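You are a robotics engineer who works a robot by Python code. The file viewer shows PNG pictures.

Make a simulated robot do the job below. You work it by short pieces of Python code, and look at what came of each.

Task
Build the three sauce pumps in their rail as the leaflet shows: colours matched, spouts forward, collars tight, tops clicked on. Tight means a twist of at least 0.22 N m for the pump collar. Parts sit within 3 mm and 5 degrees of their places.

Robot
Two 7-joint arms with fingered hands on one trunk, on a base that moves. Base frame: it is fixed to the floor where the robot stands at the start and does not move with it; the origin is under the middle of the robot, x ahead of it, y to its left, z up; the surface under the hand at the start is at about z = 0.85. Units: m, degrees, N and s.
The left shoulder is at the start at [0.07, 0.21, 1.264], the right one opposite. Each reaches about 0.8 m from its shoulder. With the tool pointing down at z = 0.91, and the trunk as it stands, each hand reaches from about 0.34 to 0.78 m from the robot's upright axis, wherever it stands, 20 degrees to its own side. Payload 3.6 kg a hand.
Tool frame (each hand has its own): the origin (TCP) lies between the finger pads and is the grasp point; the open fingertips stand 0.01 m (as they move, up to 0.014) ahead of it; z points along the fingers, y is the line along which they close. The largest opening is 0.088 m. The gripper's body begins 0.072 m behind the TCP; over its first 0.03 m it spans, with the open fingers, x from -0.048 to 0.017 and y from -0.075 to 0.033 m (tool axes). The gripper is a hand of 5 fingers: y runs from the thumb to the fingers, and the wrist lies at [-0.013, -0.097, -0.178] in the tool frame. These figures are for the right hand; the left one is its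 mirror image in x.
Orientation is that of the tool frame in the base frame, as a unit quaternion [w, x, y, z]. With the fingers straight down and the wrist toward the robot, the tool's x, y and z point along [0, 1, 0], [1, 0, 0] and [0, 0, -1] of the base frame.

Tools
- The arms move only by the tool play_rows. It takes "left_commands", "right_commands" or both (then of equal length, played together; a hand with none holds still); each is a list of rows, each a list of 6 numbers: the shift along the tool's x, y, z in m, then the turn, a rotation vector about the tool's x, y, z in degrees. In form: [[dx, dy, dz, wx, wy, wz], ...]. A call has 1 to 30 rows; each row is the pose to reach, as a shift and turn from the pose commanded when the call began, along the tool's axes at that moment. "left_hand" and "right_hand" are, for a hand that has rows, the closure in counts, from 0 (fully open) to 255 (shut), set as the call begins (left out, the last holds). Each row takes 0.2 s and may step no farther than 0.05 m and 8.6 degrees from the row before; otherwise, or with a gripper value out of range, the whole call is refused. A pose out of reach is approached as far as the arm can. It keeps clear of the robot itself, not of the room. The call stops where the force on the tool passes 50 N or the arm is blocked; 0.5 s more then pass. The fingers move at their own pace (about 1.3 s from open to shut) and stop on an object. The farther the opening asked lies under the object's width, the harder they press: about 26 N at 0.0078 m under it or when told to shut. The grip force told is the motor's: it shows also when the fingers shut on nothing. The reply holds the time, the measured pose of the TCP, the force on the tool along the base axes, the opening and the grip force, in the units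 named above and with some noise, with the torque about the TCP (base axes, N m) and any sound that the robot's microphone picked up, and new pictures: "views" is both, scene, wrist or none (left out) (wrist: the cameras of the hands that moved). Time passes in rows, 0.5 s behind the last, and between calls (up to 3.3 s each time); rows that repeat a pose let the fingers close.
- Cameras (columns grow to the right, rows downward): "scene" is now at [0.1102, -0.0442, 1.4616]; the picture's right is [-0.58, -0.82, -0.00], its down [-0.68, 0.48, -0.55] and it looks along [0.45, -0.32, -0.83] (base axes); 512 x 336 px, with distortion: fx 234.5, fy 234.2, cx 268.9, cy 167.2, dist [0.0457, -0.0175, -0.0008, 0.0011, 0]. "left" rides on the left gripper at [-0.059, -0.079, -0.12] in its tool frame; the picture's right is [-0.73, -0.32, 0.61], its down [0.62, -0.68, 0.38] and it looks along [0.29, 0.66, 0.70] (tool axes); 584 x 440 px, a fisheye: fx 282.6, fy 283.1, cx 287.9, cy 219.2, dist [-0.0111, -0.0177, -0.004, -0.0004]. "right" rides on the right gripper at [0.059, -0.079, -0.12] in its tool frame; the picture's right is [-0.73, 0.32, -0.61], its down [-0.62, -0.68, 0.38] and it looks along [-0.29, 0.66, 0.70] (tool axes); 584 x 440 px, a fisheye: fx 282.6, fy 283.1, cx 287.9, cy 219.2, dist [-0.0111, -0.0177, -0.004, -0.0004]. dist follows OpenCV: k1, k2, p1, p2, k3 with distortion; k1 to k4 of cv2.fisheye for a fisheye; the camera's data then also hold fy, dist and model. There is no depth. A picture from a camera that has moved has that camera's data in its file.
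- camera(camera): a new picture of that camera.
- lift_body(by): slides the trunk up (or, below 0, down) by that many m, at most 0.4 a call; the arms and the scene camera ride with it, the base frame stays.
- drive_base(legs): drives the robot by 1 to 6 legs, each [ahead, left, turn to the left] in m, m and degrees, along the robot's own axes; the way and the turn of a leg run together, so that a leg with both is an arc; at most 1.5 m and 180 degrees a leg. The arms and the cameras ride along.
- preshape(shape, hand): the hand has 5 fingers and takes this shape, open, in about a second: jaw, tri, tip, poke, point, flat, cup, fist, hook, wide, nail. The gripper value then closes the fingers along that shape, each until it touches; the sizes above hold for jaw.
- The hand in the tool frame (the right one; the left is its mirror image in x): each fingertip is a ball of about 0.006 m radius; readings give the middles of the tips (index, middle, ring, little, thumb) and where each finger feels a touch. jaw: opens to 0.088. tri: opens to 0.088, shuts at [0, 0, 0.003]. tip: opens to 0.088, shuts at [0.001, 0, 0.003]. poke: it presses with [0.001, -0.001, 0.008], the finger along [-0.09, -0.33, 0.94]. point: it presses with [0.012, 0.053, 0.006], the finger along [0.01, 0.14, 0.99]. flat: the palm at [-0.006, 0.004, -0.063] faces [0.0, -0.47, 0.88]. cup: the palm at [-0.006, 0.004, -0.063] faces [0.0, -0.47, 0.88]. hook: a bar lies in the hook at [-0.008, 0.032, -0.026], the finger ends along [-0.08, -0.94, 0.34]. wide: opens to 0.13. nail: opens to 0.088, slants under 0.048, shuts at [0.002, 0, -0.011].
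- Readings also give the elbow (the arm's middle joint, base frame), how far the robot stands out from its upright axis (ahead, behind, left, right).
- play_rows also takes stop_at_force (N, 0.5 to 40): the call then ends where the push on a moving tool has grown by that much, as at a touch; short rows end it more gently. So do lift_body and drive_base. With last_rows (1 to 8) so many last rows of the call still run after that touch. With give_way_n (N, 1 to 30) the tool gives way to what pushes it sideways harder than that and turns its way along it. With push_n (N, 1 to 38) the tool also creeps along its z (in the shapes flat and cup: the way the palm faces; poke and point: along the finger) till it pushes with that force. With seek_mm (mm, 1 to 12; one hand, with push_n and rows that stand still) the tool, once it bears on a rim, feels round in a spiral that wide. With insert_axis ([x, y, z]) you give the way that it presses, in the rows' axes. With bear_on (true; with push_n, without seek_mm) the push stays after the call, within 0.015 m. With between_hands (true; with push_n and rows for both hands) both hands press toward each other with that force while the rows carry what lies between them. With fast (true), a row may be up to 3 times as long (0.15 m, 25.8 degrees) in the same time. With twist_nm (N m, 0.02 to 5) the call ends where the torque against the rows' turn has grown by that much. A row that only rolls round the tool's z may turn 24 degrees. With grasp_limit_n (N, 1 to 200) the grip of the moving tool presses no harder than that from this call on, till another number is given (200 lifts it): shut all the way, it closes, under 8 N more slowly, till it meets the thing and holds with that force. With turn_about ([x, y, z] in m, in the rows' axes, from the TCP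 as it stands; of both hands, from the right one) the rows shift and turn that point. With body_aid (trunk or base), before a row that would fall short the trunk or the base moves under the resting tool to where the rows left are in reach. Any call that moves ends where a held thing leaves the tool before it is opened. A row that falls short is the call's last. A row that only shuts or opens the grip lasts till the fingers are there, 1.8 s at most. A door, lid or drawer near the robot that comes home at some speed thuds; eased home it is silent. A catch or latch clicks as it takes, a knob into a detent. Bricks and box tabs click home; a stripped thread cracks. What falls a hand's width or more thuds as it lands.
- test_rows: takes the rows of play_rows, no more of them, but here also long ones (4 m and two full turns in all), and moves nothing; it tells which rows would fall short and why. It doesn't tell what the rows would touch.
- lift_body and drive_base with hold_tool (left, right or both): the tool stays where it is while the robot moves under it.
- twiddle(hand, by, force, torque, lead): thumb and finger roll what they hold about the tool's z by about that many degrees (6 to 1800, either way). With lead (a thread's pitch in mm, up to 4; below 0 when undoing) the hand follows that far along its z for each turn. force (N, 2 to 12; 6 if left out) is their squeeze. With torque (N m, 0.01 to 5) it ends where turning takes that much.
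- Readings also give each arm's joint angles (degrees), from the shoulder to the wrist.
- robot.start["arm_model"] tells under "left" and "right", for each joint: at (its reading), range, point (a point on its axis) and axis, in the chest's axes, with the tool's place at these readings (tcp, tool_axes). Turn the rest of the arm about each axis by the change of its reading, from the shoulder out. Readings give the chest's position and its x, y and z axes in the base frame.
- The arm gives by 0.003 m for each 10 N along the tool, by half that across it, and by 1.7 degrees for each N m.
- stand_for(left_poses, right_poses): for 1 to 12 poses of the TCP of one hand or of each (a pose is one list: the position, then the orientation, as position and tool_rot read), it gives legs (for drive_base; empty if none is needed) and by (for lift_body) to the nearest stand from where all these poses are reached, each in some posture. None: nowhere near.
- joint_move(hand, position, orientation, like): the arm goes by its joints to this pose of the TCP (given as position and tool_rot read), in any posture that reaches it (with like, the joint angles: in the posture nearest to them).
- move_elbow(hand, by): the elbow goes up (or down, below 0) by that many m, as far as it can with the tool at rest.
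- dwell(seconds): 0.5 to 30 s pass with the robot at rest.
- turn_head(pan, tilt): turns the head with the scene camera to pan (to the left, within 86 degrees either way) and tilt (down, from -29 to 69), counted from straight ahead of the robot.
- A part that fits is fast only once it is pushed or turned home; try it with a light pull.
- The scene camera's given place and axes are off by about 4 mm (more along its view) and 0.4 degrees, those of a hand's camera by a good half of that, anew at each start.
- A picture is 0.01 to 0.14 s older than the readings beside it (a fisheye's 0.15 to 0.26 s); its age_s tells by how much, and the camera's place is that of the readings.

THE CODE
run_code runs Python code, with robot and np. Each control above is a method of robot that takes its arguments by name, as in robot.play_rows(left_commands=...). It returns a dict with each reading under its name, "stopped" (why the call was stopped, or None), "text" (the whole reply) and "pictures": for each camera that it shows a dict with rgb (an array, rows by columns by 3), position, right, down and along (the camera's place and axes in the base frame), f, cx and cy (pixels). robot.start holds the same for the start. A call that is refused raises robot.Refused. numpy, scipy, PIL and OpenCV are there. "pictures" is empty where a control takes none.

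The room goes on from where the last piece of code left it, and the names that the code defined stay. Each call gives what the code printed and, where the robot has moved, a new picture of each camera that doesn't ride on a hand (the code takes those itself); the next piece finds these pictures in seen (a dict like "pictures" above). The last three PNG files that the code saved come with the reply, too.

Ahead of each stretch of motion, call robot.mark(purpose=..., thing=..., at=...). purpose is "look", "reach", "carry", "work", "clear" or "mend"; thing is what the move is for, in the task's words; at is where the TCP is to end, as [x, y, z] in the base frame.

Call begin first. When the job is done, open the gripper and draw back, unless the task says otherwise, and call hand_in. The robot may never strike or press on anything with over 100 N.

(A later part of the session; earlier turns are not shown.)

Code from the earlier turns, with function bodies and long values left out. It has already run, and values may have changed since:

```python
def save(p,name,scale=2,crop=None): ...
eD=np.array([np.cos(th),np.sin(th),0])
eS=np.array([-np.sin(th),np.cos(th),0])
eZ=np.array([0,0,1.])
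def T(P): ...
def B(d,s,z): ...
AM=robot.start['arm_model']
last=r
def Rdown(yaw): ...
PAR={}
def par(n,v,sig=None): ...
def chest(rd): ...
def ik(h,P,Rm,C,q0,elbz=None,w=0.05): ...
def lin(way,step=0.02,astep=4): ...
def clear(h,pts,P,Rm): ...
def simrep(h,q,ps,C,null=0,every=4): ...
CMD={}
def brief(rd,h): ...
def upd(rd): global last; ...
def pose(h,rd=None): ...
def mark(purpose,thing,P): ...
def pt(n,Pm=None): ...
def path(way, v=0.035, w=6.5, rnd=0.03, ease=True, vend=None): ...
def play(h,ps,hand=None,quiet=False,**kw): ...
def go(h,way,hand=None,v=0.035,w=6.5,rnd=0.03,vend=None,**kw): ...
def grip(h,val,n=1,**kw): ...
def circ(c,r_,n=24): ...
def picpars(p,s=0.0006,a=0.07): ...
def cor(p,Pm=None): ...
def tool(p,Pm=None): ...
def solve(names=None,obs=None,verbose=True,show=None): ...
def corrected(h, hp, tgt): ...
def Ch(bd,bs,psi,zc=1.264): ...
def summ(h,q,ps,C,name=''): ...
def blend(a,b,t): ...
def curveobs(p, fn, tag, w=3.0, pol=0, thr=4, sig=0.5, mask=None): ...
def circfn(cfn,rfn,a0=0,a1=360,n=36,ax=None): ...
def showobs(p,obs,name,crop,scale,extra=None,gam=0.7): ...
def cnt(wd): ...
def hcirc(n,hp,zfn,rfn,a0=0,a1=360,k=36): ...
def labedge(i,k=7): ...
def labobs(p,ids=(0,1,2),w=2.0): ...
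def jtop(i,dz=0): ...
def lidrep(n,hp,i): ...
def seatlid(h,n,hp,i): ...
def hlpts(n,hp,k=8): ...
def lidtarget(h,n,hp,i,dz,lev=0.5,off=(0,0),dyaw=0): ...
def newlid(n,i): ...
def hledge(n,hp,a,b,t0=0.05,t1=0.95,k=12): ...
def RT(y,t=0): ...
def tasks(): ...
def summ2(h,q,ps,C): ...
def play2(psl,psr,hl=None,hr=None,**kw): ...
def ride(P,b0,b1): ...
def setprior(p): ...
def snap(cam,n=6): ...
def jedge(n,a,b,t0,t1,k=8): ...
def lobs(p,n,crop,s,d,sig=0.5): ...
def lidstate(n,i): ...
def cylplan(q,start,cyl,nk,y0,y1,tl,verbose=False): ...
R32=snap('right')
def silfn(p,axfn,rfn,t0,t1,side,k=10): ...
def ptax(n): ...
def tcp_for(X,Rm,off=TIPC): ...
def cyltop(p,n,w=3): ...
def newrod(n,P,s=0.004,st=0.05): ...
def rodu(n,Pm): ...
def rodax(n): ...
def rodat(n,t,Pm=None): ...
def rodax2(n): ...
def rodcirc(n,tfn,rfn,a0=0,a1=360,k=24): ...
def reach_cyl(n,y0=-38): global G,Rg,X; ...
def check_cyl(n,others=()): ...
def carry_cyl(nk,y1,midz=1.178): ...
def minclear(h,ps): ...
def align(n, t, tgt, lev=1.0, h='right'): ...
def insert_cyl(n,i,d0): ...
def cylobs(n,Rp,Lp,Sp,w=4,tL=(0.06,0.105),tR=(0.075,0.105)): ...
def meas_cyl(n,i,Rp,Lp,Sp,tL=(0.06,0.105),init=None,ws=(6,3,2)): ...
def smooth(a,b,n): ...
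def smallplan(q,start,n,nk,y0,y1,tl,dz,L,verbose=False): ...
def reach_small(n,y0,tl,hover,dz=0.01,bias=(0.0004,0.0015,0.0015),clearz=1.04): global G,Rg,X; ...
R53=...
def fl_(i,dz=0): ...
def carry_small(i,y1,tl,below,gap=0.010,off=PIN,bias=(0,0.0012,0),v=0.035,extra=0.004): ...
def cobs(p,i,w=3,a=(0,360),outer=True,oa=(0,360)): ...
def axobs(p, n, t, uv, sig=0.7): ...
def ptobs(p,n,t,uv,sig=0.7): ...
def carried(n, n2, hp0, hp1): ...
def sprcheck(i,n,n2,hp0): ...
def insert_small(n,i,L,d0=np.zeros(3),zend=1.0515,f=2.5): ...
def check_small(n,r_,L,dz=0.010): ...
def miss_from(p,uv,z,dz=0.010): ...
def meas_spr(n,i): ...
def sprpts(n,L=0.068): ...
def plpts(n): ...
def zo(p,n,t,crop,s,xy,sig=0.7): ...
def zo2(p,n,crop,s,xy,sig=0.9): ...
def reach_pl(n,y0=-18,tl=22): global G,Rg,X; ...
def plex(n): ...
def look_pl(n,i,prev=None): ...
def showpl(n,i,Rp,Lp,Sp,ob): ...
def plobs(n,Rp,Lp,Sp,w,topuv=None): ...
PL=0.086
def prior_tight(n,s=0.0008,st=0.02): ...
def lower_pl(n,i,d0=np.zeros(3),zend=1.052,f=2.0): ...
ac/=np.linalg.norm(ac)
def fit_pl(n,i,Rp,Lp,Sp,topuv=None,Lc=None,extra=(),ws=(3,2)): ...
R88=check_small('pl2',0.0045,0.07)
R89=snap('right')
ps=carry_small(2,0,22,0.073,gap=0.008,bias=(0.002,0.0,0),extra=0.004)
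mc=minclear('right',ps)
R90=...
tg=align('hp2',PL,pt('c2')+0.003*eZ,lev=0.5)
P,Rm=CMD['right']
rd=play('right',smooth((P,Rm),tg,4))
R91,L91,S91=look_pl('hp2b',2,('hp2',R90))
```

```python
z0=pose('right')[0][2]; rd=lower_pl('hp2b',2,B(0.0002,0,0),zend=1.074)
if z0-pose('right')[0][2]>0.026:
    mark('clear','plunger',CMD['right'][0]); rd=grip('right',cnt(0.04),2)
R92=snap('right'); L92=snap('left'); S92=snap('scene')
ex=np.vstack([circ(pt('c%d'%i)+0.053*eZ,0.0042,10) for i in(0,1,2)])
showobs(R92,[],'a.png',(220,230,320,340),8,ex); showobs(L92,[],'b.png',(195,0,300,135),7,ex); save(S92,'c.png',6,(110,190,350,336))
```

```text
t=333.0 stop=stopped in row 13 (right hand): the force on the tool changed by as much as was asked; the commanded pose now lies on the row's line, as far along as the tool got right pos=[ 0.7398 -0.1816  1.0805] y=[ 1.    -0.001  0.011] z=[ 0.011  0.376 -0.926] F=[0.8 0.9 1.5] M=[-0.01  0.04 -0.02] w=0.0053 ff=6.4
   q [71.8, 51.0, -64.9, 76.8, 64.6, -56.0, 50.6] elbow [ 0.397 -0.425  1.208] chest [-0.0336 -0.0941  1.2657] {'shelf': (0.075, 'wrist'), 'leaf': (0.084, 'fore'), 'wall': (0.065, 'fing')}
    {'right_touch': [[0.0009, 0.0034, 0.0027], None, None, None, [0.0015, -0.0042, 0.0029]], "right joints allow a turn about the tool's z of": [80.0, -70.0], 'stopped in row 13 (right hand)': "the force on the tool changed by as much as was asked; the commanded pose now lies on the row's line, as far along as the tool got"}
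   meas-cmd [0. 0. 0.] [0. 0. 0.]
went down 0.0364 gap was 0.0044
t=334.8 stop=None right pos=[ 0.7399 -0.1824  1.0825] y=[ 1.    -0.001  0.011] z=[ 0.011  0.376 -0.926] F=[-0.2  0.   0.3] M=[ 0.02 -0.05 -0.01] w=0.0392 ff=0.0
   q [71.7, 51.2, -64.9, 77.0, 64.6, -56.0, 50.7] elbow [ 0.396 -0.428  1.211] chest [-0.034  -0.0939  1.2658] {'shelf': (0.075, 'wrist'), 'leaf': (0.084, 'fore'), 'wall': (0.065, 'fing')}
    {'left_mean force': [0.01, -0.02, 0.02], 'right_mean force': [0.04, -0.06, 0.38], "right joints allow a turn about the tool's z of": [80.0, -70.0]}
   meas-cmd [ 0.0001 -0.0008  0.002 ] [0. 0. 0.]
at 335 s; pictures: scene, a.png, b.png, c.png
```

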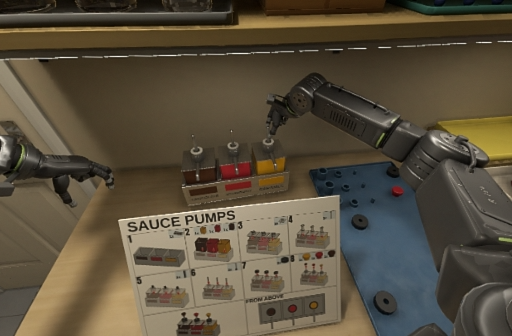

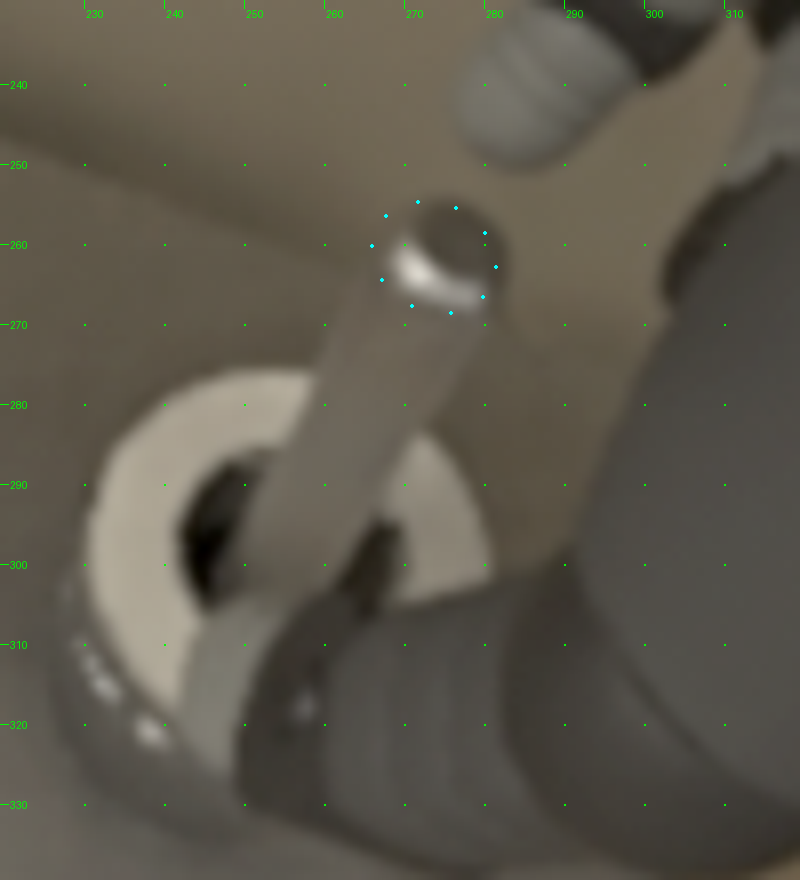

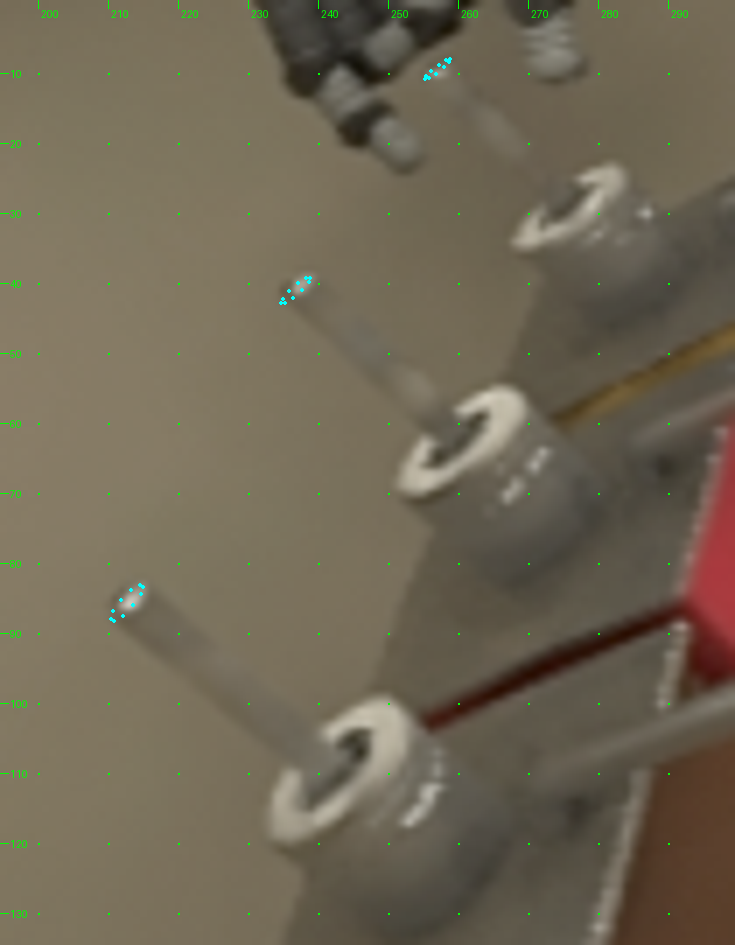

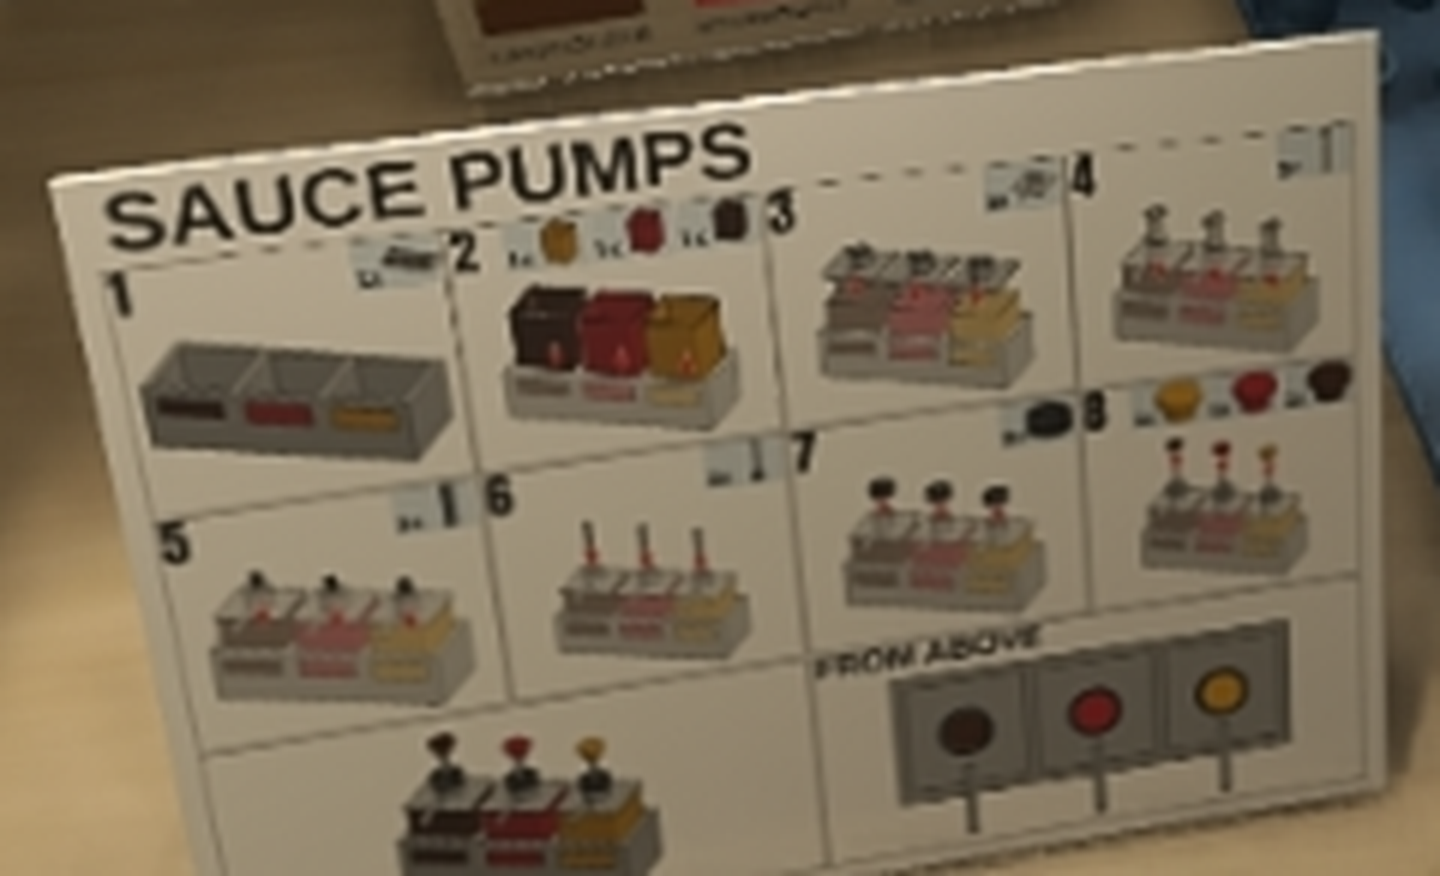

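```python
lo,hi=np.array(AM['right']['range']).T
def feas(P,Rm,C,q0,elbz=1.25):
    q,e,pts=ik('right',P,Rm,C,q0,elbz); cl=clear('right',pts,P,Rm); return q,e,np.minimum(q-lo,hi-q).min(),min(v[0] for v in cl.values()),pts[3][2],cl
for bs in((0.0015,-0.0996,18),(0.0015,-0.05,18),(0.0015,-0.02,10),(0.0015,-0.18,18),(0.0015,-0.18,5)):
    C=Ch(*bs); print('stand',bs)
    for i in range(3):
        P=pt('c%d'%i).copy(); P[2]=1.036; q0=np.array([80,40,-80,60,80,-60,20.]); out=[]
        for y in range(105,-46,-15):
            q,e,mg,cl,ez,_=feas(P,Rdown(y),C,q0); out.append(f"{y}:{'X' if e>0.001 else ''}{mg:.0f}/{cl*1000:.0f}")
        print(' slot',i,' '.join(out))
```

```text
stand (0.0015, -0.0996, 18)
 slot 0 105:X9/64 90:X9/64 75:X9/64 60:17/69 45:35/74 30:33/74 15:26/75 0:19/76 -15:14/73 -30:X9/63 -45:X7/61
 slot 1 105:X7/65 90:X9/64 75:9/65 60:30/72 45:35/71 30:33/68 15:27/67 0:18/70 -15:10/73 -30:3/73 -45:0/71
 slot 2 105:X1/66 90:X3/65 75:13/73 60:27/72 45:34/66 30:35/63 15:30/63 0:22/65 -15:13/71 -30:4/73 -45:0/60
stand (0.0015, -0.05, 18)
 slot 0 105:X9/65 90:X9/64 75:9/65 60:32/72 45:35/73 30:32/73 15:25/74 0:17/74 -15:9/75 -30:4/76 -45:X3/64
 slot 1 105:X3/66 90:X6/65 75:17/71 60:30/72 45:35/71 30:34/68 15:28/67 0:19/70 -15:10/74 -30:2/73 -45:0/59
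 slot 2 105:X0/66 90:X1/65 75:9/69 60:25/72 45:33/66 30:35/63 15:31/63 0:24/65 -15:15/71 -30:6/75 -45:0/65
stand (0.0015, -0.02, 10)
 slot 0 105:X9/65 90:X9/64 75:X9/64 60:9/66 45:33/74 30:34/75 15:29/75 0:21/74 -15:14/74 -30:9/64 -45:X8/62
 slot 1 105:X7/67 90:X9/66 75:X9/65 60:24/72 45:34/71 30:35/68 15:30/67 0:23/70 -15:15/75 -30:7/76 -45:2/75
 slot 2 105:X3/66 90:X6/67 75:X9/66 60:16/68 45:30/66 30:35/63 15:33/63 0:27/65 -15:19/71 -30:10/74 -45:2/76
stand (0.0015, -0.18, 18)
 slot 0 105:X9/59 90:X9/58 75:X9/58 60:X9/59 45:X9/60 30:X9/60 15:X9/60 0:X9/57 -15:X7/54 -30:X6/53 -45:X6/54
 slot 1 105:X9/64 90:X9/63 75:X9/64 60:13/66 45:35/71 30:33/68 15:27/67 0:20/70 -15:14/75 -30:X9/64 -45:X7/62
 slot 2 105:X5/66 90:X8/67 75:9/67 60:29/72 45:35/66 30:34/63 15:28/63 0:19/65 -15:11/71 -30:3/73 -45:0/66
stand (0.0015, -0.18, 5)
 slot 0 105:X5/44 90:X5/42 75:X4/41 60:X3/41 45:X2/40 30:X0/39 15:X0/38 0:X0/38 -15:X0/37 -30:X0/38 -45:X0/40
 slot 1 105:X9/57 90:X9/55 75:X9/55 60:X9/55 45:X9/57 30:X9/57 15:X7/57 0:X5/55 -15:X3/54 -30:X2/52 -45:X1/51
 slot 2 105:X9/66 90:X9/65 75:X9/64 60:X9/64 45:X9/65 30:29/63 15:29/63 0:26/65 -15:19/71 -30:X9/63 -45:X9/60
at 335 s; pictures: none, as the robot has not moved
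```

```python
print(last['stands out'],last['trunk travel left (down, up)'])
def feas2(P,Rm,C):
    best=None
    for q0 in([60,90,-85,90,70,-40,40.],[20,60,-20,110,0,-60,60.],[80,100,-100,120,40,-50,100.],[0,30,0,100,0,-60,0.]):
        for ez in(1.1,1.25):
            r_=feas(P,Rm,C,np.array(q0),ez)
            if r_[1]<0.001 and r_[3]>0.015 and (best is None or r_[2]>best[2]): best=r_
    return best
for bs,zc in(((0.0015,-0.0996,18),1.264),((0.0015,-0.0996,18),1.364),((0.0015,-0.18,18),1.264),((0.0015,-0.05,18),1.264)):
    C=Ch(*bs,zc); print('stand',bs,zc)
    for n in('colA','colC','colB','tred','tbrown','tyel'):
        P=pt(n).copy(); P[2]=0.867; out=[]
        for y in range(60,-101,-20):
            b=feas2(P,Rdown(y),C); out.append(f"{y}:"+('X' if b is None else f"{b[2]:.0f}"))
        print(' ',n,' '.join(out))
```

```text
[0.718, 0.267, 0.442, 0.504] [-0.801, 0.139]
stand (0.0015, -0.0996, 18) 1.264
  colA 60:23 40:38 20:43 0:38 -20:34 -40:20 -60:11 -80:5 -100:2
  colC 60:9 40:8 20:6 0:5 -20:3 -40:1 -60:0 -80:X -100:X
  colB 60:X 40:X 20:X 0:X -20:X -40:X -60:X -80:X -100:X
  tred 60:X 40:X 20:22 0:34 -20:36 -40:28 -60:16 -80:5 -100:0
  tbrown 60:22 40:11 20:20 0:16 -20:14 -40:14 -60:16 -80:16 -100:12
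  tyel 60:11 40:13 20:13 0:13 -20:11 -40:11 -60:11 -80:11 -100:9
stand (0.0015, -0.0996, 18) 1.364
  colA 60:47 40:65 20:61 0:55 -20:39 -40:25 -60:14 -80:7 -100:3
  colC 60:38 40:33 20:29 0:25 -20:14 -40:5 -60:0 -80:X -100:X
  colB 60:X 40:X 20:X 0:X -20:X -40:X -60:X -80:X -100:X
  tred 60:X 40:X 20:X 0:X -20:30 -40:36 -60:32 -80:X -100:X
  tbrown 60:15 40:32 20:42 0:51 -20:38 -40:34 -60:26 -80:21 -100:13
  tyel 60:16 40:9 20:36 0:19 -20:30 -40:29 -60:29 -80:17 -100:10
stand (0.0015, -0.18, 18) 1.264
  colA 60:37 40:41 20:35 0:26 -20:14 -40:11 -60:5 -80:1 -100:0
  colC 60:10 40:6 20:2 0:X -20:X -40:X -60:0 -80:X -100:X
  colB 60:X 40:X 20:X 0:X -20:9 -40:14 -60:X -80:X -100:X
  tred 60:9 40:18 20:31 0:36 -20:31 -40:20 -60:13 -80:7 -100:0
  tbrown 60:16 40:17 20:15 0:13 -20:12 -40:13 -60:13 -80:10 -100:11
  tyel 60:14 40:13 20:12 0:10 -20:8 -40:7 -60:8 -80:6 -100:6
stand (0.0015, -0.05, 18) 1.264
  colA 60:41 40:57 20:51 0:44 -20:40 -40:27 -60:15 -80:9 -100:4
  colC 60:11 40:9 20:6 0:5 -20:5 -40:5 -60:0 -80:X -100:X
  colB 60:X 40:X 20:X 0:X -20:X -40:X -60:X -80:X -100:X
  tred 60:X 40:X 20:X 0:27 -20:36 -40:32 -60:22 -80:13 -100:X
  tbrown 60:7 40:22 20:15 0:20 -20:18 -40:17 -60:18 -80:16 -100:19
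  tyel 60:12 40:6 20:14 0:13 -20:13 -40:13 -60:13 -80:13 -100:14
at 335 s; pictures: none, as the robot has not moved
```

```python
C=chest(last); P,Rm=CMD['right']; q0=np.array(last['right_joint angles'])
def roll(P,y0,y1,step=8): n=int(np.ceil(abs(y1-y0)/step)); return [(P,Rdown(y0+(y1-y0)*k/n)) for k in range(1,n+1)]
A_=pt('colA').copy(); A_[2]=0.867
for yp in(10,30):
    Rg=Rdown(yp); m=P*0.25+A_*0.75; m[2]=1.03
    ps=path([(P,Rm),(P+0.025*eZ-0.04*eS-0.005*eD,Rm),(m,blend((P,Rm),(A_,Rg),0.7)[1]),(A_+0.06*eZ,Rg),(A_,Rg)],v=0.035,w=6.5,rnd=0.03)
    q=summ('right',q0,ps,C,'pick')
    top=pt('c0').copy(); top[2]=1.108; Rn=Rdown(55); pre=top-0.055*eD-0.03*eS; m=A_+(pre-A_)*0.3; m[2]=1.09
    ps=path([(A_,Rg),(A_+0.1*eZ,Rg),(m,blend((A_,Rg),(top,Rn),0.3)[1]),(pre+0.004*eZ,Rdown(50)),(top,Rn)],v=0.035,w=6.5,rnd=0.03)
    q=simrep('right',q,ps,C,every=3)
    low=top.copy(); low[2]=1.036
    q=summ('right',q,lin([(top,Rn),(low,Rn)]),C,'down')
    for k in range(3):
        q=summ('right',q,roll(low,55,-15),C,'turn'); q=summ('right',q,roll(low,-15,55),C,'back')
```

```text
pick err 0.0 minmargin [ 98.  49.  56.  31.  94.  24. 101.] elb 77 {'shelf': (0.054, 'wrist'), 'leaf': (0.039, 'cam'), 'wall': (0.067, 'fing')} end [ 46.  91. -91. 104.  26. -20.  71.] [ 0.25 -0.56  1.25]
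[ 0.524 -0.435  0.883] [ 47.  93. -90. 106.  32. -21.  66.] 0.0 [ 0.24 -0.57  1.26] {'shelf': (0.229, 'fore'), 'leaf': (0.075, 'cam'), 'wall': (0.279, 'fing')}
[ 0.528 -0.424  0.976] [ 50. 102. -78. 116.  57. -30.  43.] 0.0 [ 0.21 -0.57  1.29] {'shelf': (0.167, 'wrist'), 'leaf': (0.058, 'cam'), 'wall': (0.275, 'fing')}
[ 0.552 -0.351  1.045] [ 55.  95. -66. 119.  67. -47.  34.] 0.0 [ 0.23 -0.57  1.28] {'shelf': (0.093, 'wrist'), 'leaf': (0.037, 'cam'), 'wall': (0.251, 'fing')}
[ 0.578 -0.269  1.092] [ 62.  80. -58. 116.  70. -63.  30.] 0.0 [ 0.3  -0.54  1.24] {'shelf': (0.036, 'wrist'), 'leaf': (0.078, 'thumb'), 'wall': (0.224, 'fing')}
[ 0.61  -0.17   1.099] [ 68.  60. -59. 106.  66. -70.  26.] 0.0 [ 0.37 -0.47  1.21] {'shelf': (0.024, 'wrist'), 'leaf': (0.093, 'fore'), 'wall': (0.193, 'fing')}
[ 0.642 -0.072  1.106] [ 73.  42. -62.  90.  66. -71.  18.] 0.0 [ 0.42 -0.38  1.21] {'shelf': (0.018, 'wrist'), 'leaf': (0.063, 'fore'), 'wall': (0.163, 'fing')}
[0.685 0.018 1.111] [ 79.  22. -63.  62.  69. -68.   1.] 0.0 [ 0.44 -0.27  1.22] {'shelf': (0.028, 'wrist'), 'leaf': (0.051, 'upper'), 'wall': (0.124, 'fing')}
[0.723 0.04  1.108] [ 85.   9. -61.  32.  75. -64. -19.] 0.0 [ 0.43 -0.2   1.25] {'shelf': (0.031, 'wrist'), 'leaf': (0.076, 'upper'), 'wall': (0.086, 'fing')}
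down err 0.0 minmargin [ 87.  31.  85.  28.  89.  18. 150.] elb 30 {'shelf': (0.049, 'wrist'), 'leaf': (0.042, 'upper'), 'wall': (0.086, 'fing')} end [ 78.   8. -62.  30.  74. -58. -22.] [ 0.43 -0.2   1.22]
turn err 0.0 minmargin [ 89.  20.  71.  26.  95.   8. 104.] elb 28 {'shelf': (0.091, 'fore'), 'leaf': (0.035, 'upper'), 'wall': (0.079, 'fing')} end [ 81.  -3. -76.  28.  39. -73.  68.] [ 0.41 -0.14  1.23]
back err 0.0 minmargin [ 90.  25.  71.  28.  88.  10. 109.] elb 30 {'shelf': (0.094, 'fore'), 'leaf': (0.036, 'upper'), 'wall': (0.079, 'fing')} end [ 79.   8. -63.  30.  76. -57. -22.] [ 0.43 -0.2   1.22]
turn err 0.0 minmargin [ 88.  20.  69.  26.  94.   8. 104.] elb 28 {'shelf': (0.09, 'fore'), 'leaf': (0.038, 'upper'), 'wall': (0.079, 'fing')} end [ 82.  -3. -78.  28.  41. -73.  68.] [ 0.41 -0.14  1.23]
back err 0.0 minmargin [ 89.  25.  69.  28.  87.  10. 108.] elb 30 {'shelf': (0.092, 'fore'), 'leaf': (0.038, 'upper'), 'wall': (0.079, 'fing')} end [ 79.   8. -65.  30.  77. -57. -22.] [ 0.43 -0.2   1.22]
turn err 0.0 minmargin [ 88.  21.  67.  26.  92.   9. 103.] elb 28 {'shelf': (0.089, 'fore'), 'leaf': (0.04, 'upper'), 'wall': (0.079, 'fing')} end [ 82.  -2. -80.  28.  43. -72.  69.] [ 0.41 -0.14  1.23]
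back err 0.0 minmargin [ 88.  26.  67.  28.  85.  10. 108.] elb 30 {'shelf': (0.091, 'fore'), 'leaf': (0.041, 'upper'), 'wall': (0.079, 'fing')} end [ 79.   9. -67.  30.  79. -56. -22.] [ 0.43 -0.2   1.22]
pick err 0.0 minmargin [ 98.  49.  61.  37.  68.  24. 124.] elb 77 {'shelf': (0.055, 'wrist'), 'leaf': (0.06, 'cam'), 'wall': (0.067, 'fing')} end [ 43.  90. -86.  97.  96. -10. -14.] [ 0.25 -0.56  1.25]
[ 0.524 -0.435  0.883] [ 44.  92. -85.  99.  95. -12. -13.] 0.0 [ 0.24 -0.57  1.26] {'shelf': (0.223, 'fore'), 'leaf': (0.107, 'cam'), 'wall': (0.278, 'fing')}
[ 0.528 -0.424  0.976] [ 49. 101. -77. 109.  94. -25.  -8.] 0.0 [ 0.21 -0.57  1.29] {'shelf': (0.161, 'wrist'), 'leaf': (0.094, 'cam'), 'wall': (0.275, 'fing')}
[ 0.552 -0.351  1.045] [ 55.  95. -65. 114.  86. -42.   4.] 0.0 [ 0.23 -0.57  1.28] {'shelf': (0.087, 'wrist'), 'leaf': (0.054, 'cam'), 'wall': (0.252, 'fing')}
[ 0.578 -0.269  1.092] [ 61.  80. -58. 112.  80. -59.  11.] 0.0 [ 0.3  -0.54  1.24] {'shelf': (0.033, 'wrist'), 'leaf': (0.083, 'cam'), 'wall': (0.226, 'fing')}
[ 0.61  -0.17   1.099] [ 67.  61. -59. 104.  73. -67.  15.] 0.0 [ 0.37 -0.47  1.21] {'shelf': (0.024, 'wrist'), 'leaf': (0.096, 'fore'), 'wall': (0.195, 'fing')}
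[ 0.642 -0.072  1.106] [ 73.  42. -62.  89.  68. -70.  13.] 0.0 [ 0.42 -0.38  1.21] {'shelf': (0.018, 'wrist'), 'leaf': (0.064, 'fore'), 'wall': (0.165, 'fing')}
[0.685 0.018 1.111] [ 80.  22. -63.  62.  70. -68.   1.] 0.0 [ 0.44 -0.27  1.22] {'shelf': (0.028, 'wrist'), 'leaf': (0.051, 'upper'), 'wall': (0.124, 'fing')}
[0.723 0.04  1.108] [ 85.   9. -61.  32.  75. -64. -19.] 0.0 [ 0.43 -0.2   1.25] {'shelf': (0.031, 'wrist'), 'leaf': (0.076, 'upper'), 'wall': (0.086, 'fing')}
down err 0.0 minmargin [ 87.  31.  85.  28.  89.  18. 150.] elb 30 {'shelf': (0.049, 'wrist'), 'leaf': (0.042, 'upper'), 'wall': (0.086, 'fing')} end [ 78.   8. -62.  30.  75. -57. -22.] [ 0.43 -0.2   1.22]
turn err 0.0 minmargin [ 88.  20.  71.  26.  95.   8. 104.] elb 28 {'shelf': (0.091, 'fore'), 'leaf': (0.036, 'upper'), 'wall': (0.079, 'fing')} end [ 82.  -3. -76.  28.  40. -73.  68.] [ 0.41 -0.14  1.23]
back err 0.0 minmargin [ 90.  25.  71.  28.  88.  10. 109.] elb 30 {'shelf': (0.093, 'fore'), 'leaf': (0.036, 'upper'), 'wall': (0.079, 'fing')} end [ 79.   8. -64.  30.  76. -57. -22.] [ 0.43 -0.2   1.22]
turn err 0.0 minmargin [ 88.  21.  69.  26.  93.   8. 104.] elb 28 {'shelf': (0.09, 'fore'), 'leaf': (0.038, 'upper'), 'wall': (0.079, 'fing')} end [ 82.  -2. -78.  28.  41. -73.  68.] [ 0.41 -0.14  1.23]
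back err 0.0 minmargin [ 89.  25.  69.  28.  86.  10. 108.] elb 30 {'shelf': (0.092, 'fore'), 'leaf': (0.039, 'upper'), 'wall': (0.079, 'fing')} end [ 79.   8. -65.  30.  78. -57. -22.] [ 0.43 -0.2   1.22]
turn err 0.0 minmargin [ 87.  21.  67.  26.  92.   9. 103.] elb 28 {'shelf': (0.089, 'fore'), 'leaf': (0.04, 'upper'), 'wall': (0.079, 'fing')} end [ 83.  -2. -80.  28.  43. -72.  69.] [ 0.41 -0.14  1.23]
back err 0.0 minmargin [ 88.  26.  67.  28.  85.  10. 108.] elb 30 {'shelf': (0.091, 'fore'), 'leaf': (0.041, 'upper'), 'wall': (0.079, 'fing')} end [ 79.   9. -67.  30.  79. -56. -22.] [ 0.43 -0.2   1.22]
at 335 s; pictures: none, as the robot has not moved
```

```python
Rg=Rdown(33); m=P*0.25+A_*0.75; m[2]=1.03; m=m-0.015*eS
ps=path([(P,Rm),(P+0.02*eZ-0.045*eS-0.004*eD,Rm),(m,blend((P,Rm),(A_,Rg),0.75)[1]),(A_+0.075*eZ,Rg),(A_+0.04*eZ,Rg)],v=0.035,w=6.5,rnd=0.03,vend=0.006)
q=simrep('right',q0,ps,C,every=3); mc=minclear('right',ps); print(mc)
if mc[0]>0.02 and mc[1]<0.002 and mc[2]>5:
    mark('reach','pump collar',A_); rd=play('right',ps)
    rd=upd(robot.preshape(shape='tri',hand='right')); brief(rd,'right'); print(rd['right_fingertips'])
    R93=snap('right'); S93=snap('scene'); L93=snap('left')
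    save(R93,'a.png',2); showobs(R93,[],'b.png',(210,220,330,340),8,np.vstack([circ(pt('colA'),0.022),circ(pt('colA'),0.005,10),circ(pt('colA')-0.018*eZ,0.022)])); showobs(L93,[],'c.png',(395,0,430,25),24,np.vstack([circ(pt('colA'),0.022),circ(pt('colA')-0.018*eZ,0.022)]))
```

```text
[ 0.738 -0.195  1.087] [ 72.  53. -64.  77.  67. -56.  48.] 0.0 [ 0.4  -0.43  1.21] {'shelf': (0.071, 'wrist'), 'leaf': (0.091, 'fore'), 'wall': (0.067, 'fing')}
[ 0.697 -0.266  1.083] [ 68.  66. -63.  87.  74. -54.  38.] 0.0 [ 0.35 -0.49  1.22] {'shelf': (0.06, 'wrist'), 'leaf': (0.124, 'fore'), 'wall': (0.106, 'fing')}
[ 0.631 -0.333  1.054] [ 60.  82. -64.  99.  83. -46.  22.] 0.0 [ 0.29 -0.54  1.24] {'shelf': (0.079, 'wrist'), 'leaf': (0.094, 'cam'), 'wall': (0.171, 'fing')}
[ 0.569 -0.395  1.015] [ 53.  96. -70. 105.  93. -34.   1.] 0.0 [ 0.23 -0.57  1.28] {'shelf': (0.116, 'wrist'), 'leaf': (0.075, 'cam'), 'wall': (0.233, 'fing')}
[ 0.527 -0.433  0.939] [ 47.  98. -81. 104. 102. -20. -20.] 0.0 [ 0.22 -0.57  1.28] {'shelf': (0.196, 'fore'), 'leaf': (0.107, 'cam'), 'wall': (0.276, 'fing')}
[ 0.524 -0.435  0.907] [ 46.  95. -84. 101. 104. -16. -24.] 0.0 [ 0.23 -0.57  1.27] {'shelf': (0.212, 'fore'), 'leaf': (0.11, 'cam'), 'wall': (0.279, 'fing')}
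(0.06, np.float64(6.365032891091068e-05), np.float64(24.612690705211257))
t=338.2 stop=None right pos=[ 0.5237 -0.4344  0.907 ] y=[0.84  0.542 0.003] z=[ 0.001  0.004 -1.   ] F=[ 0.9 -0.1 -0.3] M=[-0.01 -0.01  0.02] w=0.0389 ff=0.1
   q [41.9, 95.7, -80.9, 102.1, 101.8, -14.4, -20.8] elbow [ 0.233 -0.57   1.27 ] chest [-0.035  -0.0944  1.2647] {'shelf': (0.214, 'fore'), 'leaf': (0.11, 'cam'), 'wall': (0.28, 'fing')}
    {"right joints allow a turn about the tool's z of": [0.0, 0.0]}
   meas-cmd [-0.0007  0.0007  0.    ] [ 0.22 -0.07 -0.18]
t=339.1 stop=None right pos=[ 0.5237 -0.4347  0.907 ] y=[0.84  0.542 0.003] z=[ 0.001  0.004 -1.   ] F=[ 0.  -0.1  0.5] M=[-0.04 -0.02 -0.02] w=0.0812 ff=0.2
   q [41.9, 95.6, -80.9, 102.0, 101.7, -14.4, -20.8] elbow [ 0.233 -0.57   1.27 ] chest [-0.0353 -0.0942  1.2647] {'shelf': (0.214, 'fore'), 'leaf': (0.11, 'cam'), 'wall': (0.28, 'fing')}
[[0.0066, 0.0494, 0.0035], [-0.008, 0.0467, 0.004], [-0.022, -0.0059, -0.0477], [-0.0309, -0.007, -0.0517], [-0.0001, -0.0494, 0.0018]]
at 339 s; pictures: scene, a.png, b.png, c.png
```

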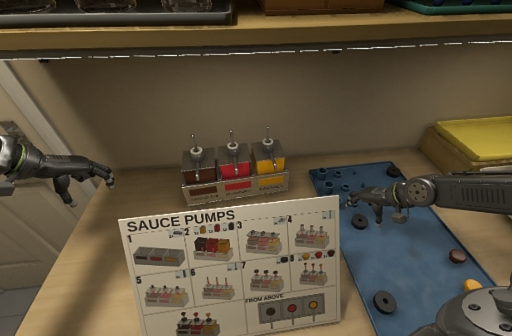

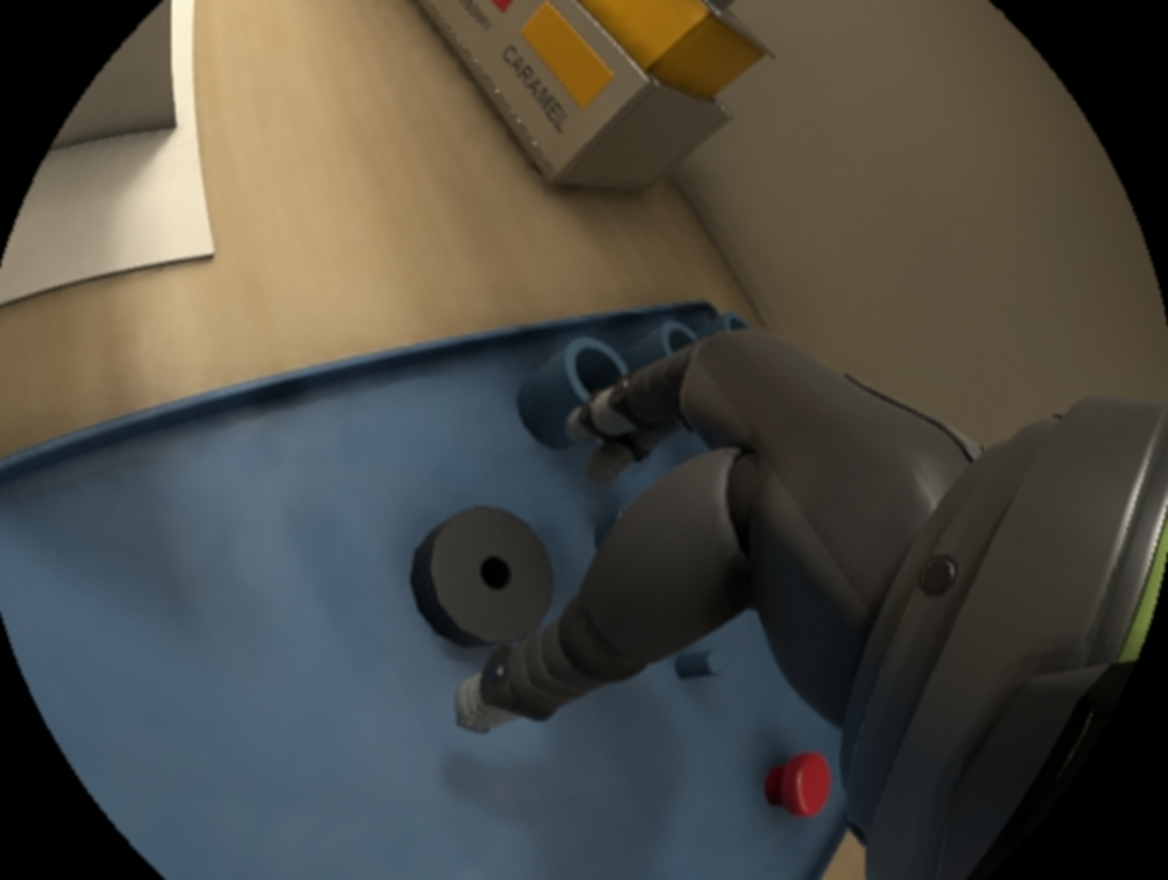

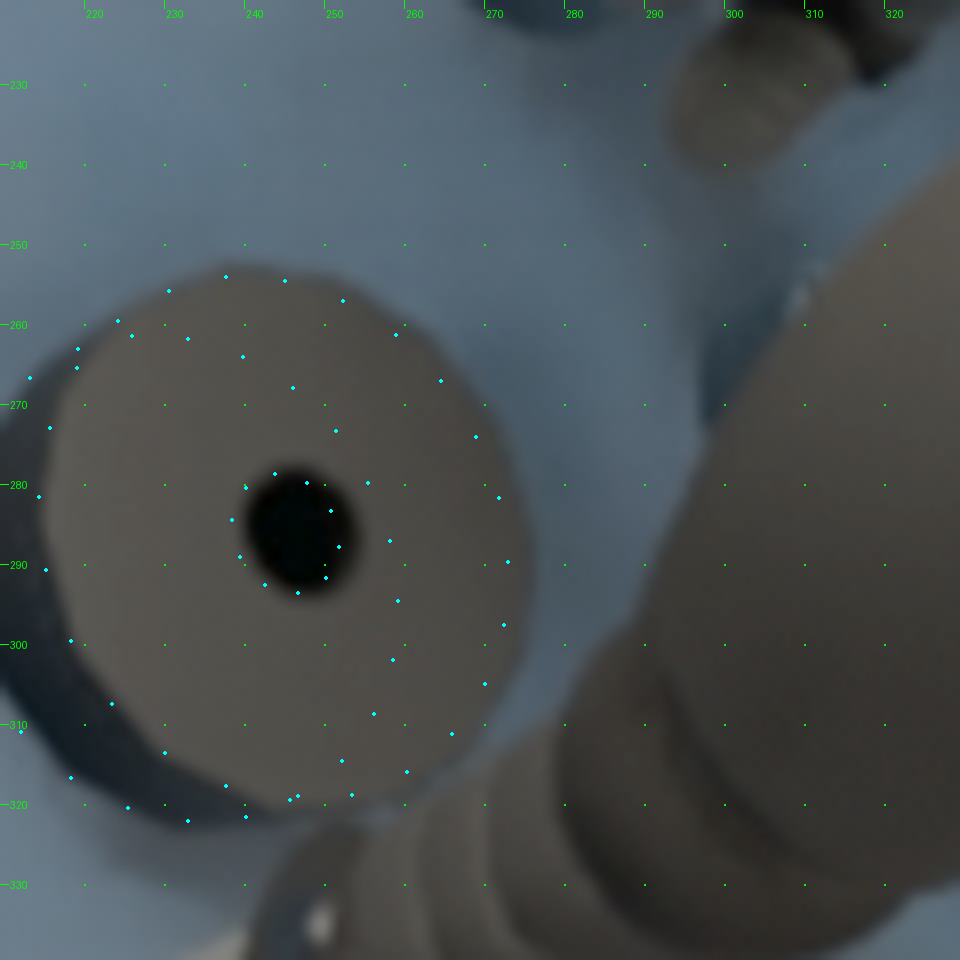

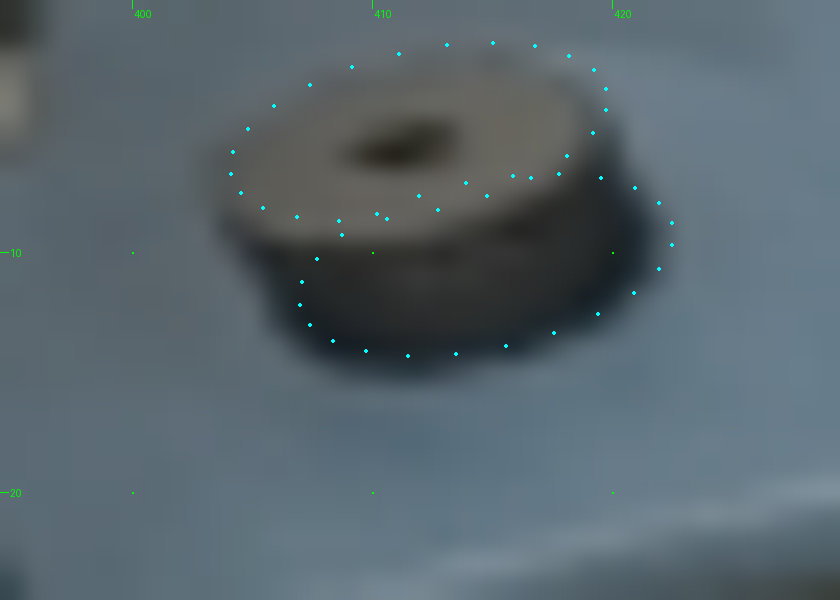

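```python
par('col.r',0.0225,0.001); par('col.rh',0.0053,0.001); par('col.h',0.018,0.003)
for k in 'dsz': par('colA.'+k,PAR['colA.'+k],0.002)
def holeobs(p,n,w=3): return curveobs(p,circfn(lambda Pm:pt(n,Pm),lambda Pm:Pm['col.rh'],n=16),n+'hole',w=w,pol=-1,thr=6,sig=0.3)
def nearang(p,n): v=T(cor(p)['position']-pt(n)); return np.degrees(np.arctan2(v[1],v[0]))
def colobs(p,n,w=3):
    a=nearang(p,n)
    return [holeobs(p,n,w),curveobs(p,circfn(lambda Pm:pt(n,Pm),lambda Pm:Pm['col.r'],a+100,a+260,14),n+'far',w=w,pol=0,thr=3),
            curveobs(p,circfn(lambda Pm:pt(n,Pm),lambda Pm:Pm['col.r'],a-60,a+60,12),n+'near',w=w,pol=1,thr=3),
            curveobs(p,circfn(lambda Pm:pt(n,Pm)-Pm['col.h']*eZ,lambda Pm:Pm['col.r'],a-60,a+60,12),n+'bot',w=w,pol=-1,thr=3)]
for w in(4,2.5):
    ob=colobs(R93,'colA',w)+[holeobs(R32,'colA',w),holeobs(R53,'colA',w),holeobs(S93,'colA',w/2),holeobs(S92,'colA',w/2)]+labobs(S93)+labobs(S92)+labobs(R93,(2,))
    ob=[o for o in ob if len(o[2])]
    solve(['colA.d','colA.s','colA.z','col.r','col.rh','col.h']+picpars(R93)+picpars(S93)+picpars(S92),ob,verbose=w<3)
showobs(R93,ob,'b.png',(195,240,295,340),9)
```

```text
R_207:colAhole=0.23 R_207:colAfar=0.33 R_207:colAnear=0.36 R_207:colAbot=0.27 R_73:colAhole=0.16 R_124:colAhole=0.21 S_208:colAhole=0.25 S_206:colAhole=0.24 S_208:lab0=0.10 S_208:lab1=0.16 S_208:lab2=0.34 S_206:lab0=0.08 S_206:lab1=0.12 S_206:lab2=0.57 R_207:lab2=0.27
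colA.d=0.5247(0.1); colA.s=-0.4352(0.1); colA.z=0.8730(0.3); col.r=0.0229(0.1); col.rh=0.0055(0.0); col.h=0.0172(0.4)
at 339 s; pictures: b.png
```

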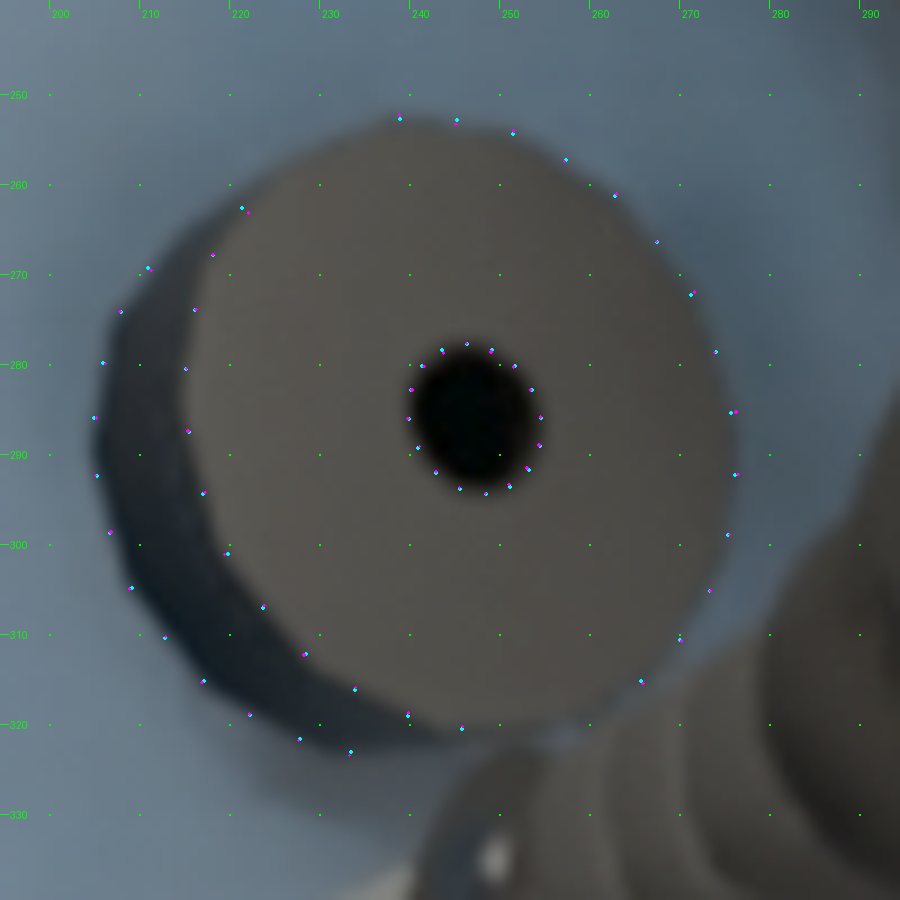

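```python
G=pt('colA').copy(); G[2]=0.8688; G=G-Rg@np.array([-0.0003,-0.0005,0]); tg=corrected('right',R93,(G,Rg)); print(T(tg[0]-G))
rd=go('right',[tg],cnt(0.064),v=0.016,vend=0.003)
def check_col(n):
    p=snap('right')
    for w in(4,2.5): ob=[o for o in colobs(p,n,w) if len(o[2])]; solve(picpars(p),ob,verbose=False)
    P,Rm=tool(p); print('collar top in tool',(Rm.T@(pt(n)-P)).round(4),'TCP',T(P)); showobs(p,ob,'a.png',(200,200,350,360),6); return p
R94=check_col('colA'); print(rd['right_fingertips'])
```

```text
[ 0.0009 -0.0009  0.0014]
t=340.6 stop=None right pos=[ 0.5257 -0.4358  0.869 ] y=[ 0.837  0.547 -0.002] z=[-0.001 -0.002 -1.   ] F=[ 1.2 -0.2  0.3] M=[0.   0.   0.01] w=0.0649 ff=0.1
   q [40.0, 90.7, -83.1, 96.8, 105.7, -11.2, -26.5] elbow [ 0.247 -0.568  1.248] chest [-0.0353 -0.0942  1.2647] {'shelf': (0.228, 'fore'), 'leaf': (0.115, 'cam'), 'wall': (0.278, 'fing')}
    {"right joints allow a turn about the tool's z of": [0.0, 0.0]}
   meas-cmd [-0.0002 -0.0002 -0.0012] [ 0.09 -0.01 -0.21]
collar top in tool [-0.0003 -0.0008 -0.0035] TCP [ 0.5253 -0.4345  0.8695]
[[0.0074, 0.038, 0.0036], [-0.0082, 0.038, 0.0034], [-0.022, -0.0059, -0.0477], [-0.0313, -0.0062, -0.0523], [-0.0006, -0.0387, 0.0029]]
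at 341 s; pictures: scene, a.png
```

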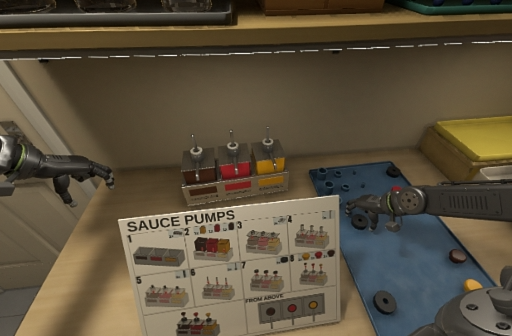

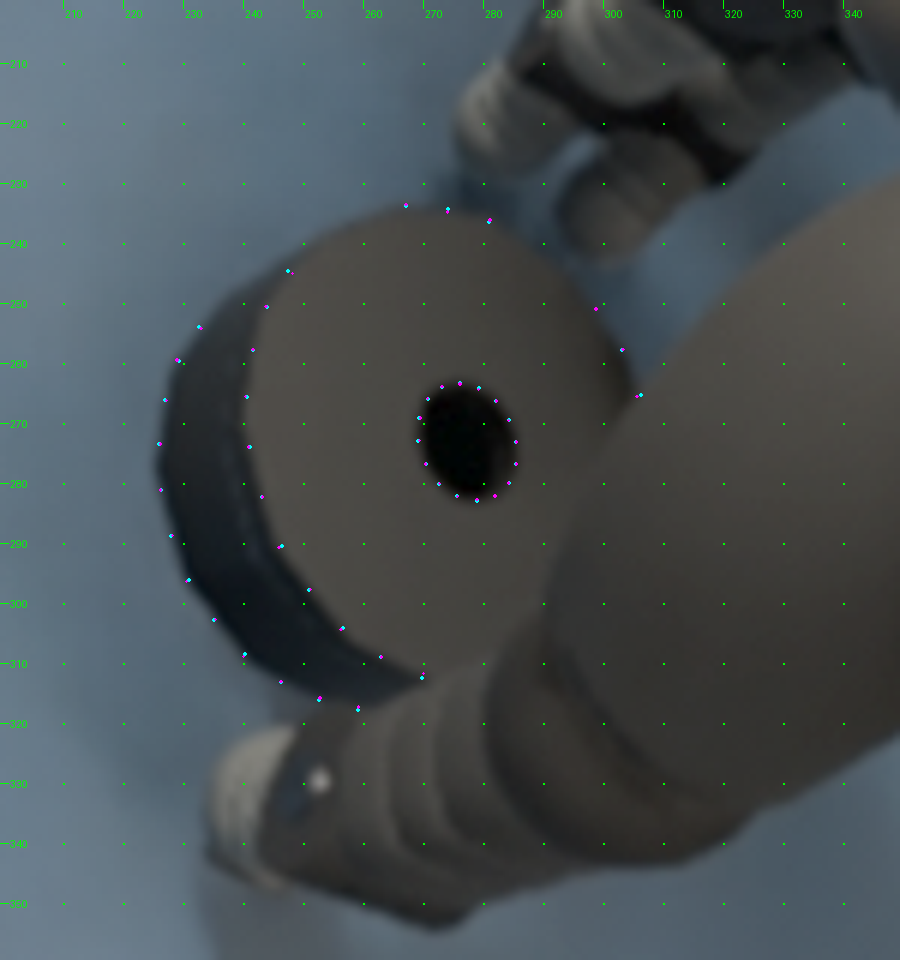

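```python
rd=grip('right',255,4,grasp_limit_n=14); print(rd['right_fingertips'])
R95=snap('right'); showobs(R95,[],'a.png',(200,200,350,360),6,np.vstack([circ(pt('colA'),0.0229),circ(pt('colA'),0.0055,10)]))
```

```text
t=342.8 stop=None right pos=[ 0.5259 -0.4358  0.869 ] y=[ 0.837  0.547 -0.002] z=[-0.001 -0.002 -1.   ] F=[ 0.4 -0.5  0.4] M=[0.01 0.03 0.01] w=0.0373 ff=14.0
   q [40.0, 90.7, -83.0, 96.8, 105.4, -11.2, -26.3] elbow [ 0.247 -0.568  1.248] chest [-0.0352 -0.0942  1.2647] {'shelf': (0.228, 'fore'), 'leaf': (0.115, 'cam'), 'wall': (0.277, 'fing')}
    {'left_mean force': [-0.02, 0.13, -0.13], 'right_mean force': [-0.01, 0.11, -0.12], 'right_touch': [[0.0059, 0.0199, 0.0034], [-0.0081, 0.0204, 0.0028], None, None, [0.0006, -0.0231, 0.0018]], "right joints allow a turn about the tool's z of": [0.0, 0.0]}
   meas-cmd [-0.     -0.0001 -0.0012] [ 0.09 -0.01 -0.21]
[[0.0075, 0.0239, 0.003], [-0.0082, 0.0235, 0.0029], [-0.0208, -0.0057, -0.0519], [-0.0311, -0.006, -0.0558], [0.0003, -0.0277, 0.003]]
at 343 s; pictures: scene, a.png
```

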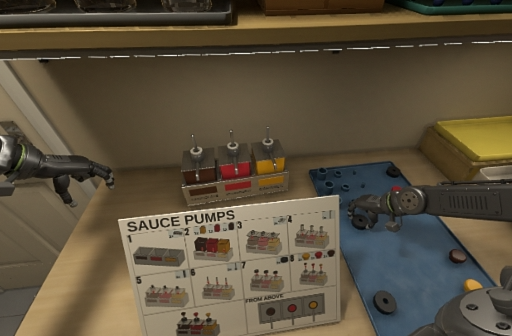

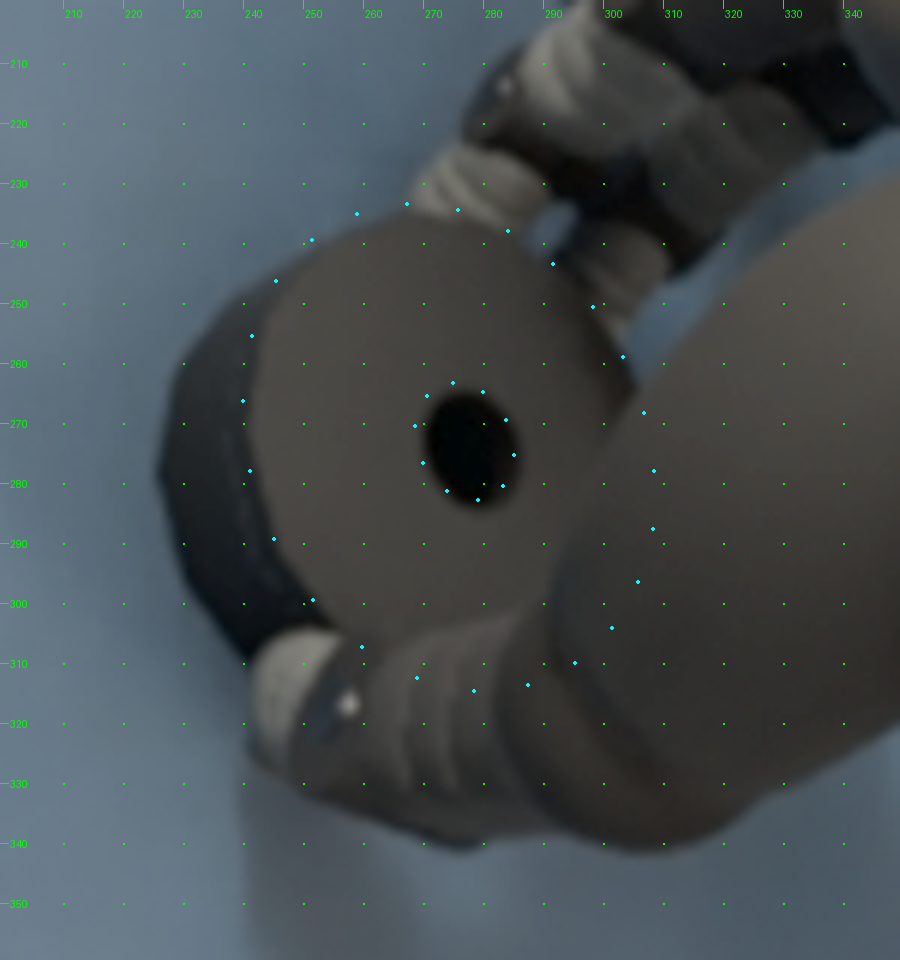

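```python
for i in range(3):
    for k,v in zip('dsz',T(pt('c%d'%i)+0.053*eZ)): par('r%d.%s'%(i,k),v,0.002)
ex=np.vstack([circ(pt('r%d'%i),0.0042,10) for i in range(3)])
showobs(L93,[],'a.png',(200,0,290,120),9,ex); showobs(S93,[],'b.png',(180,115,280,160),12,ex)
```

```text
at 343 s; pictures: a.png, b.png
```

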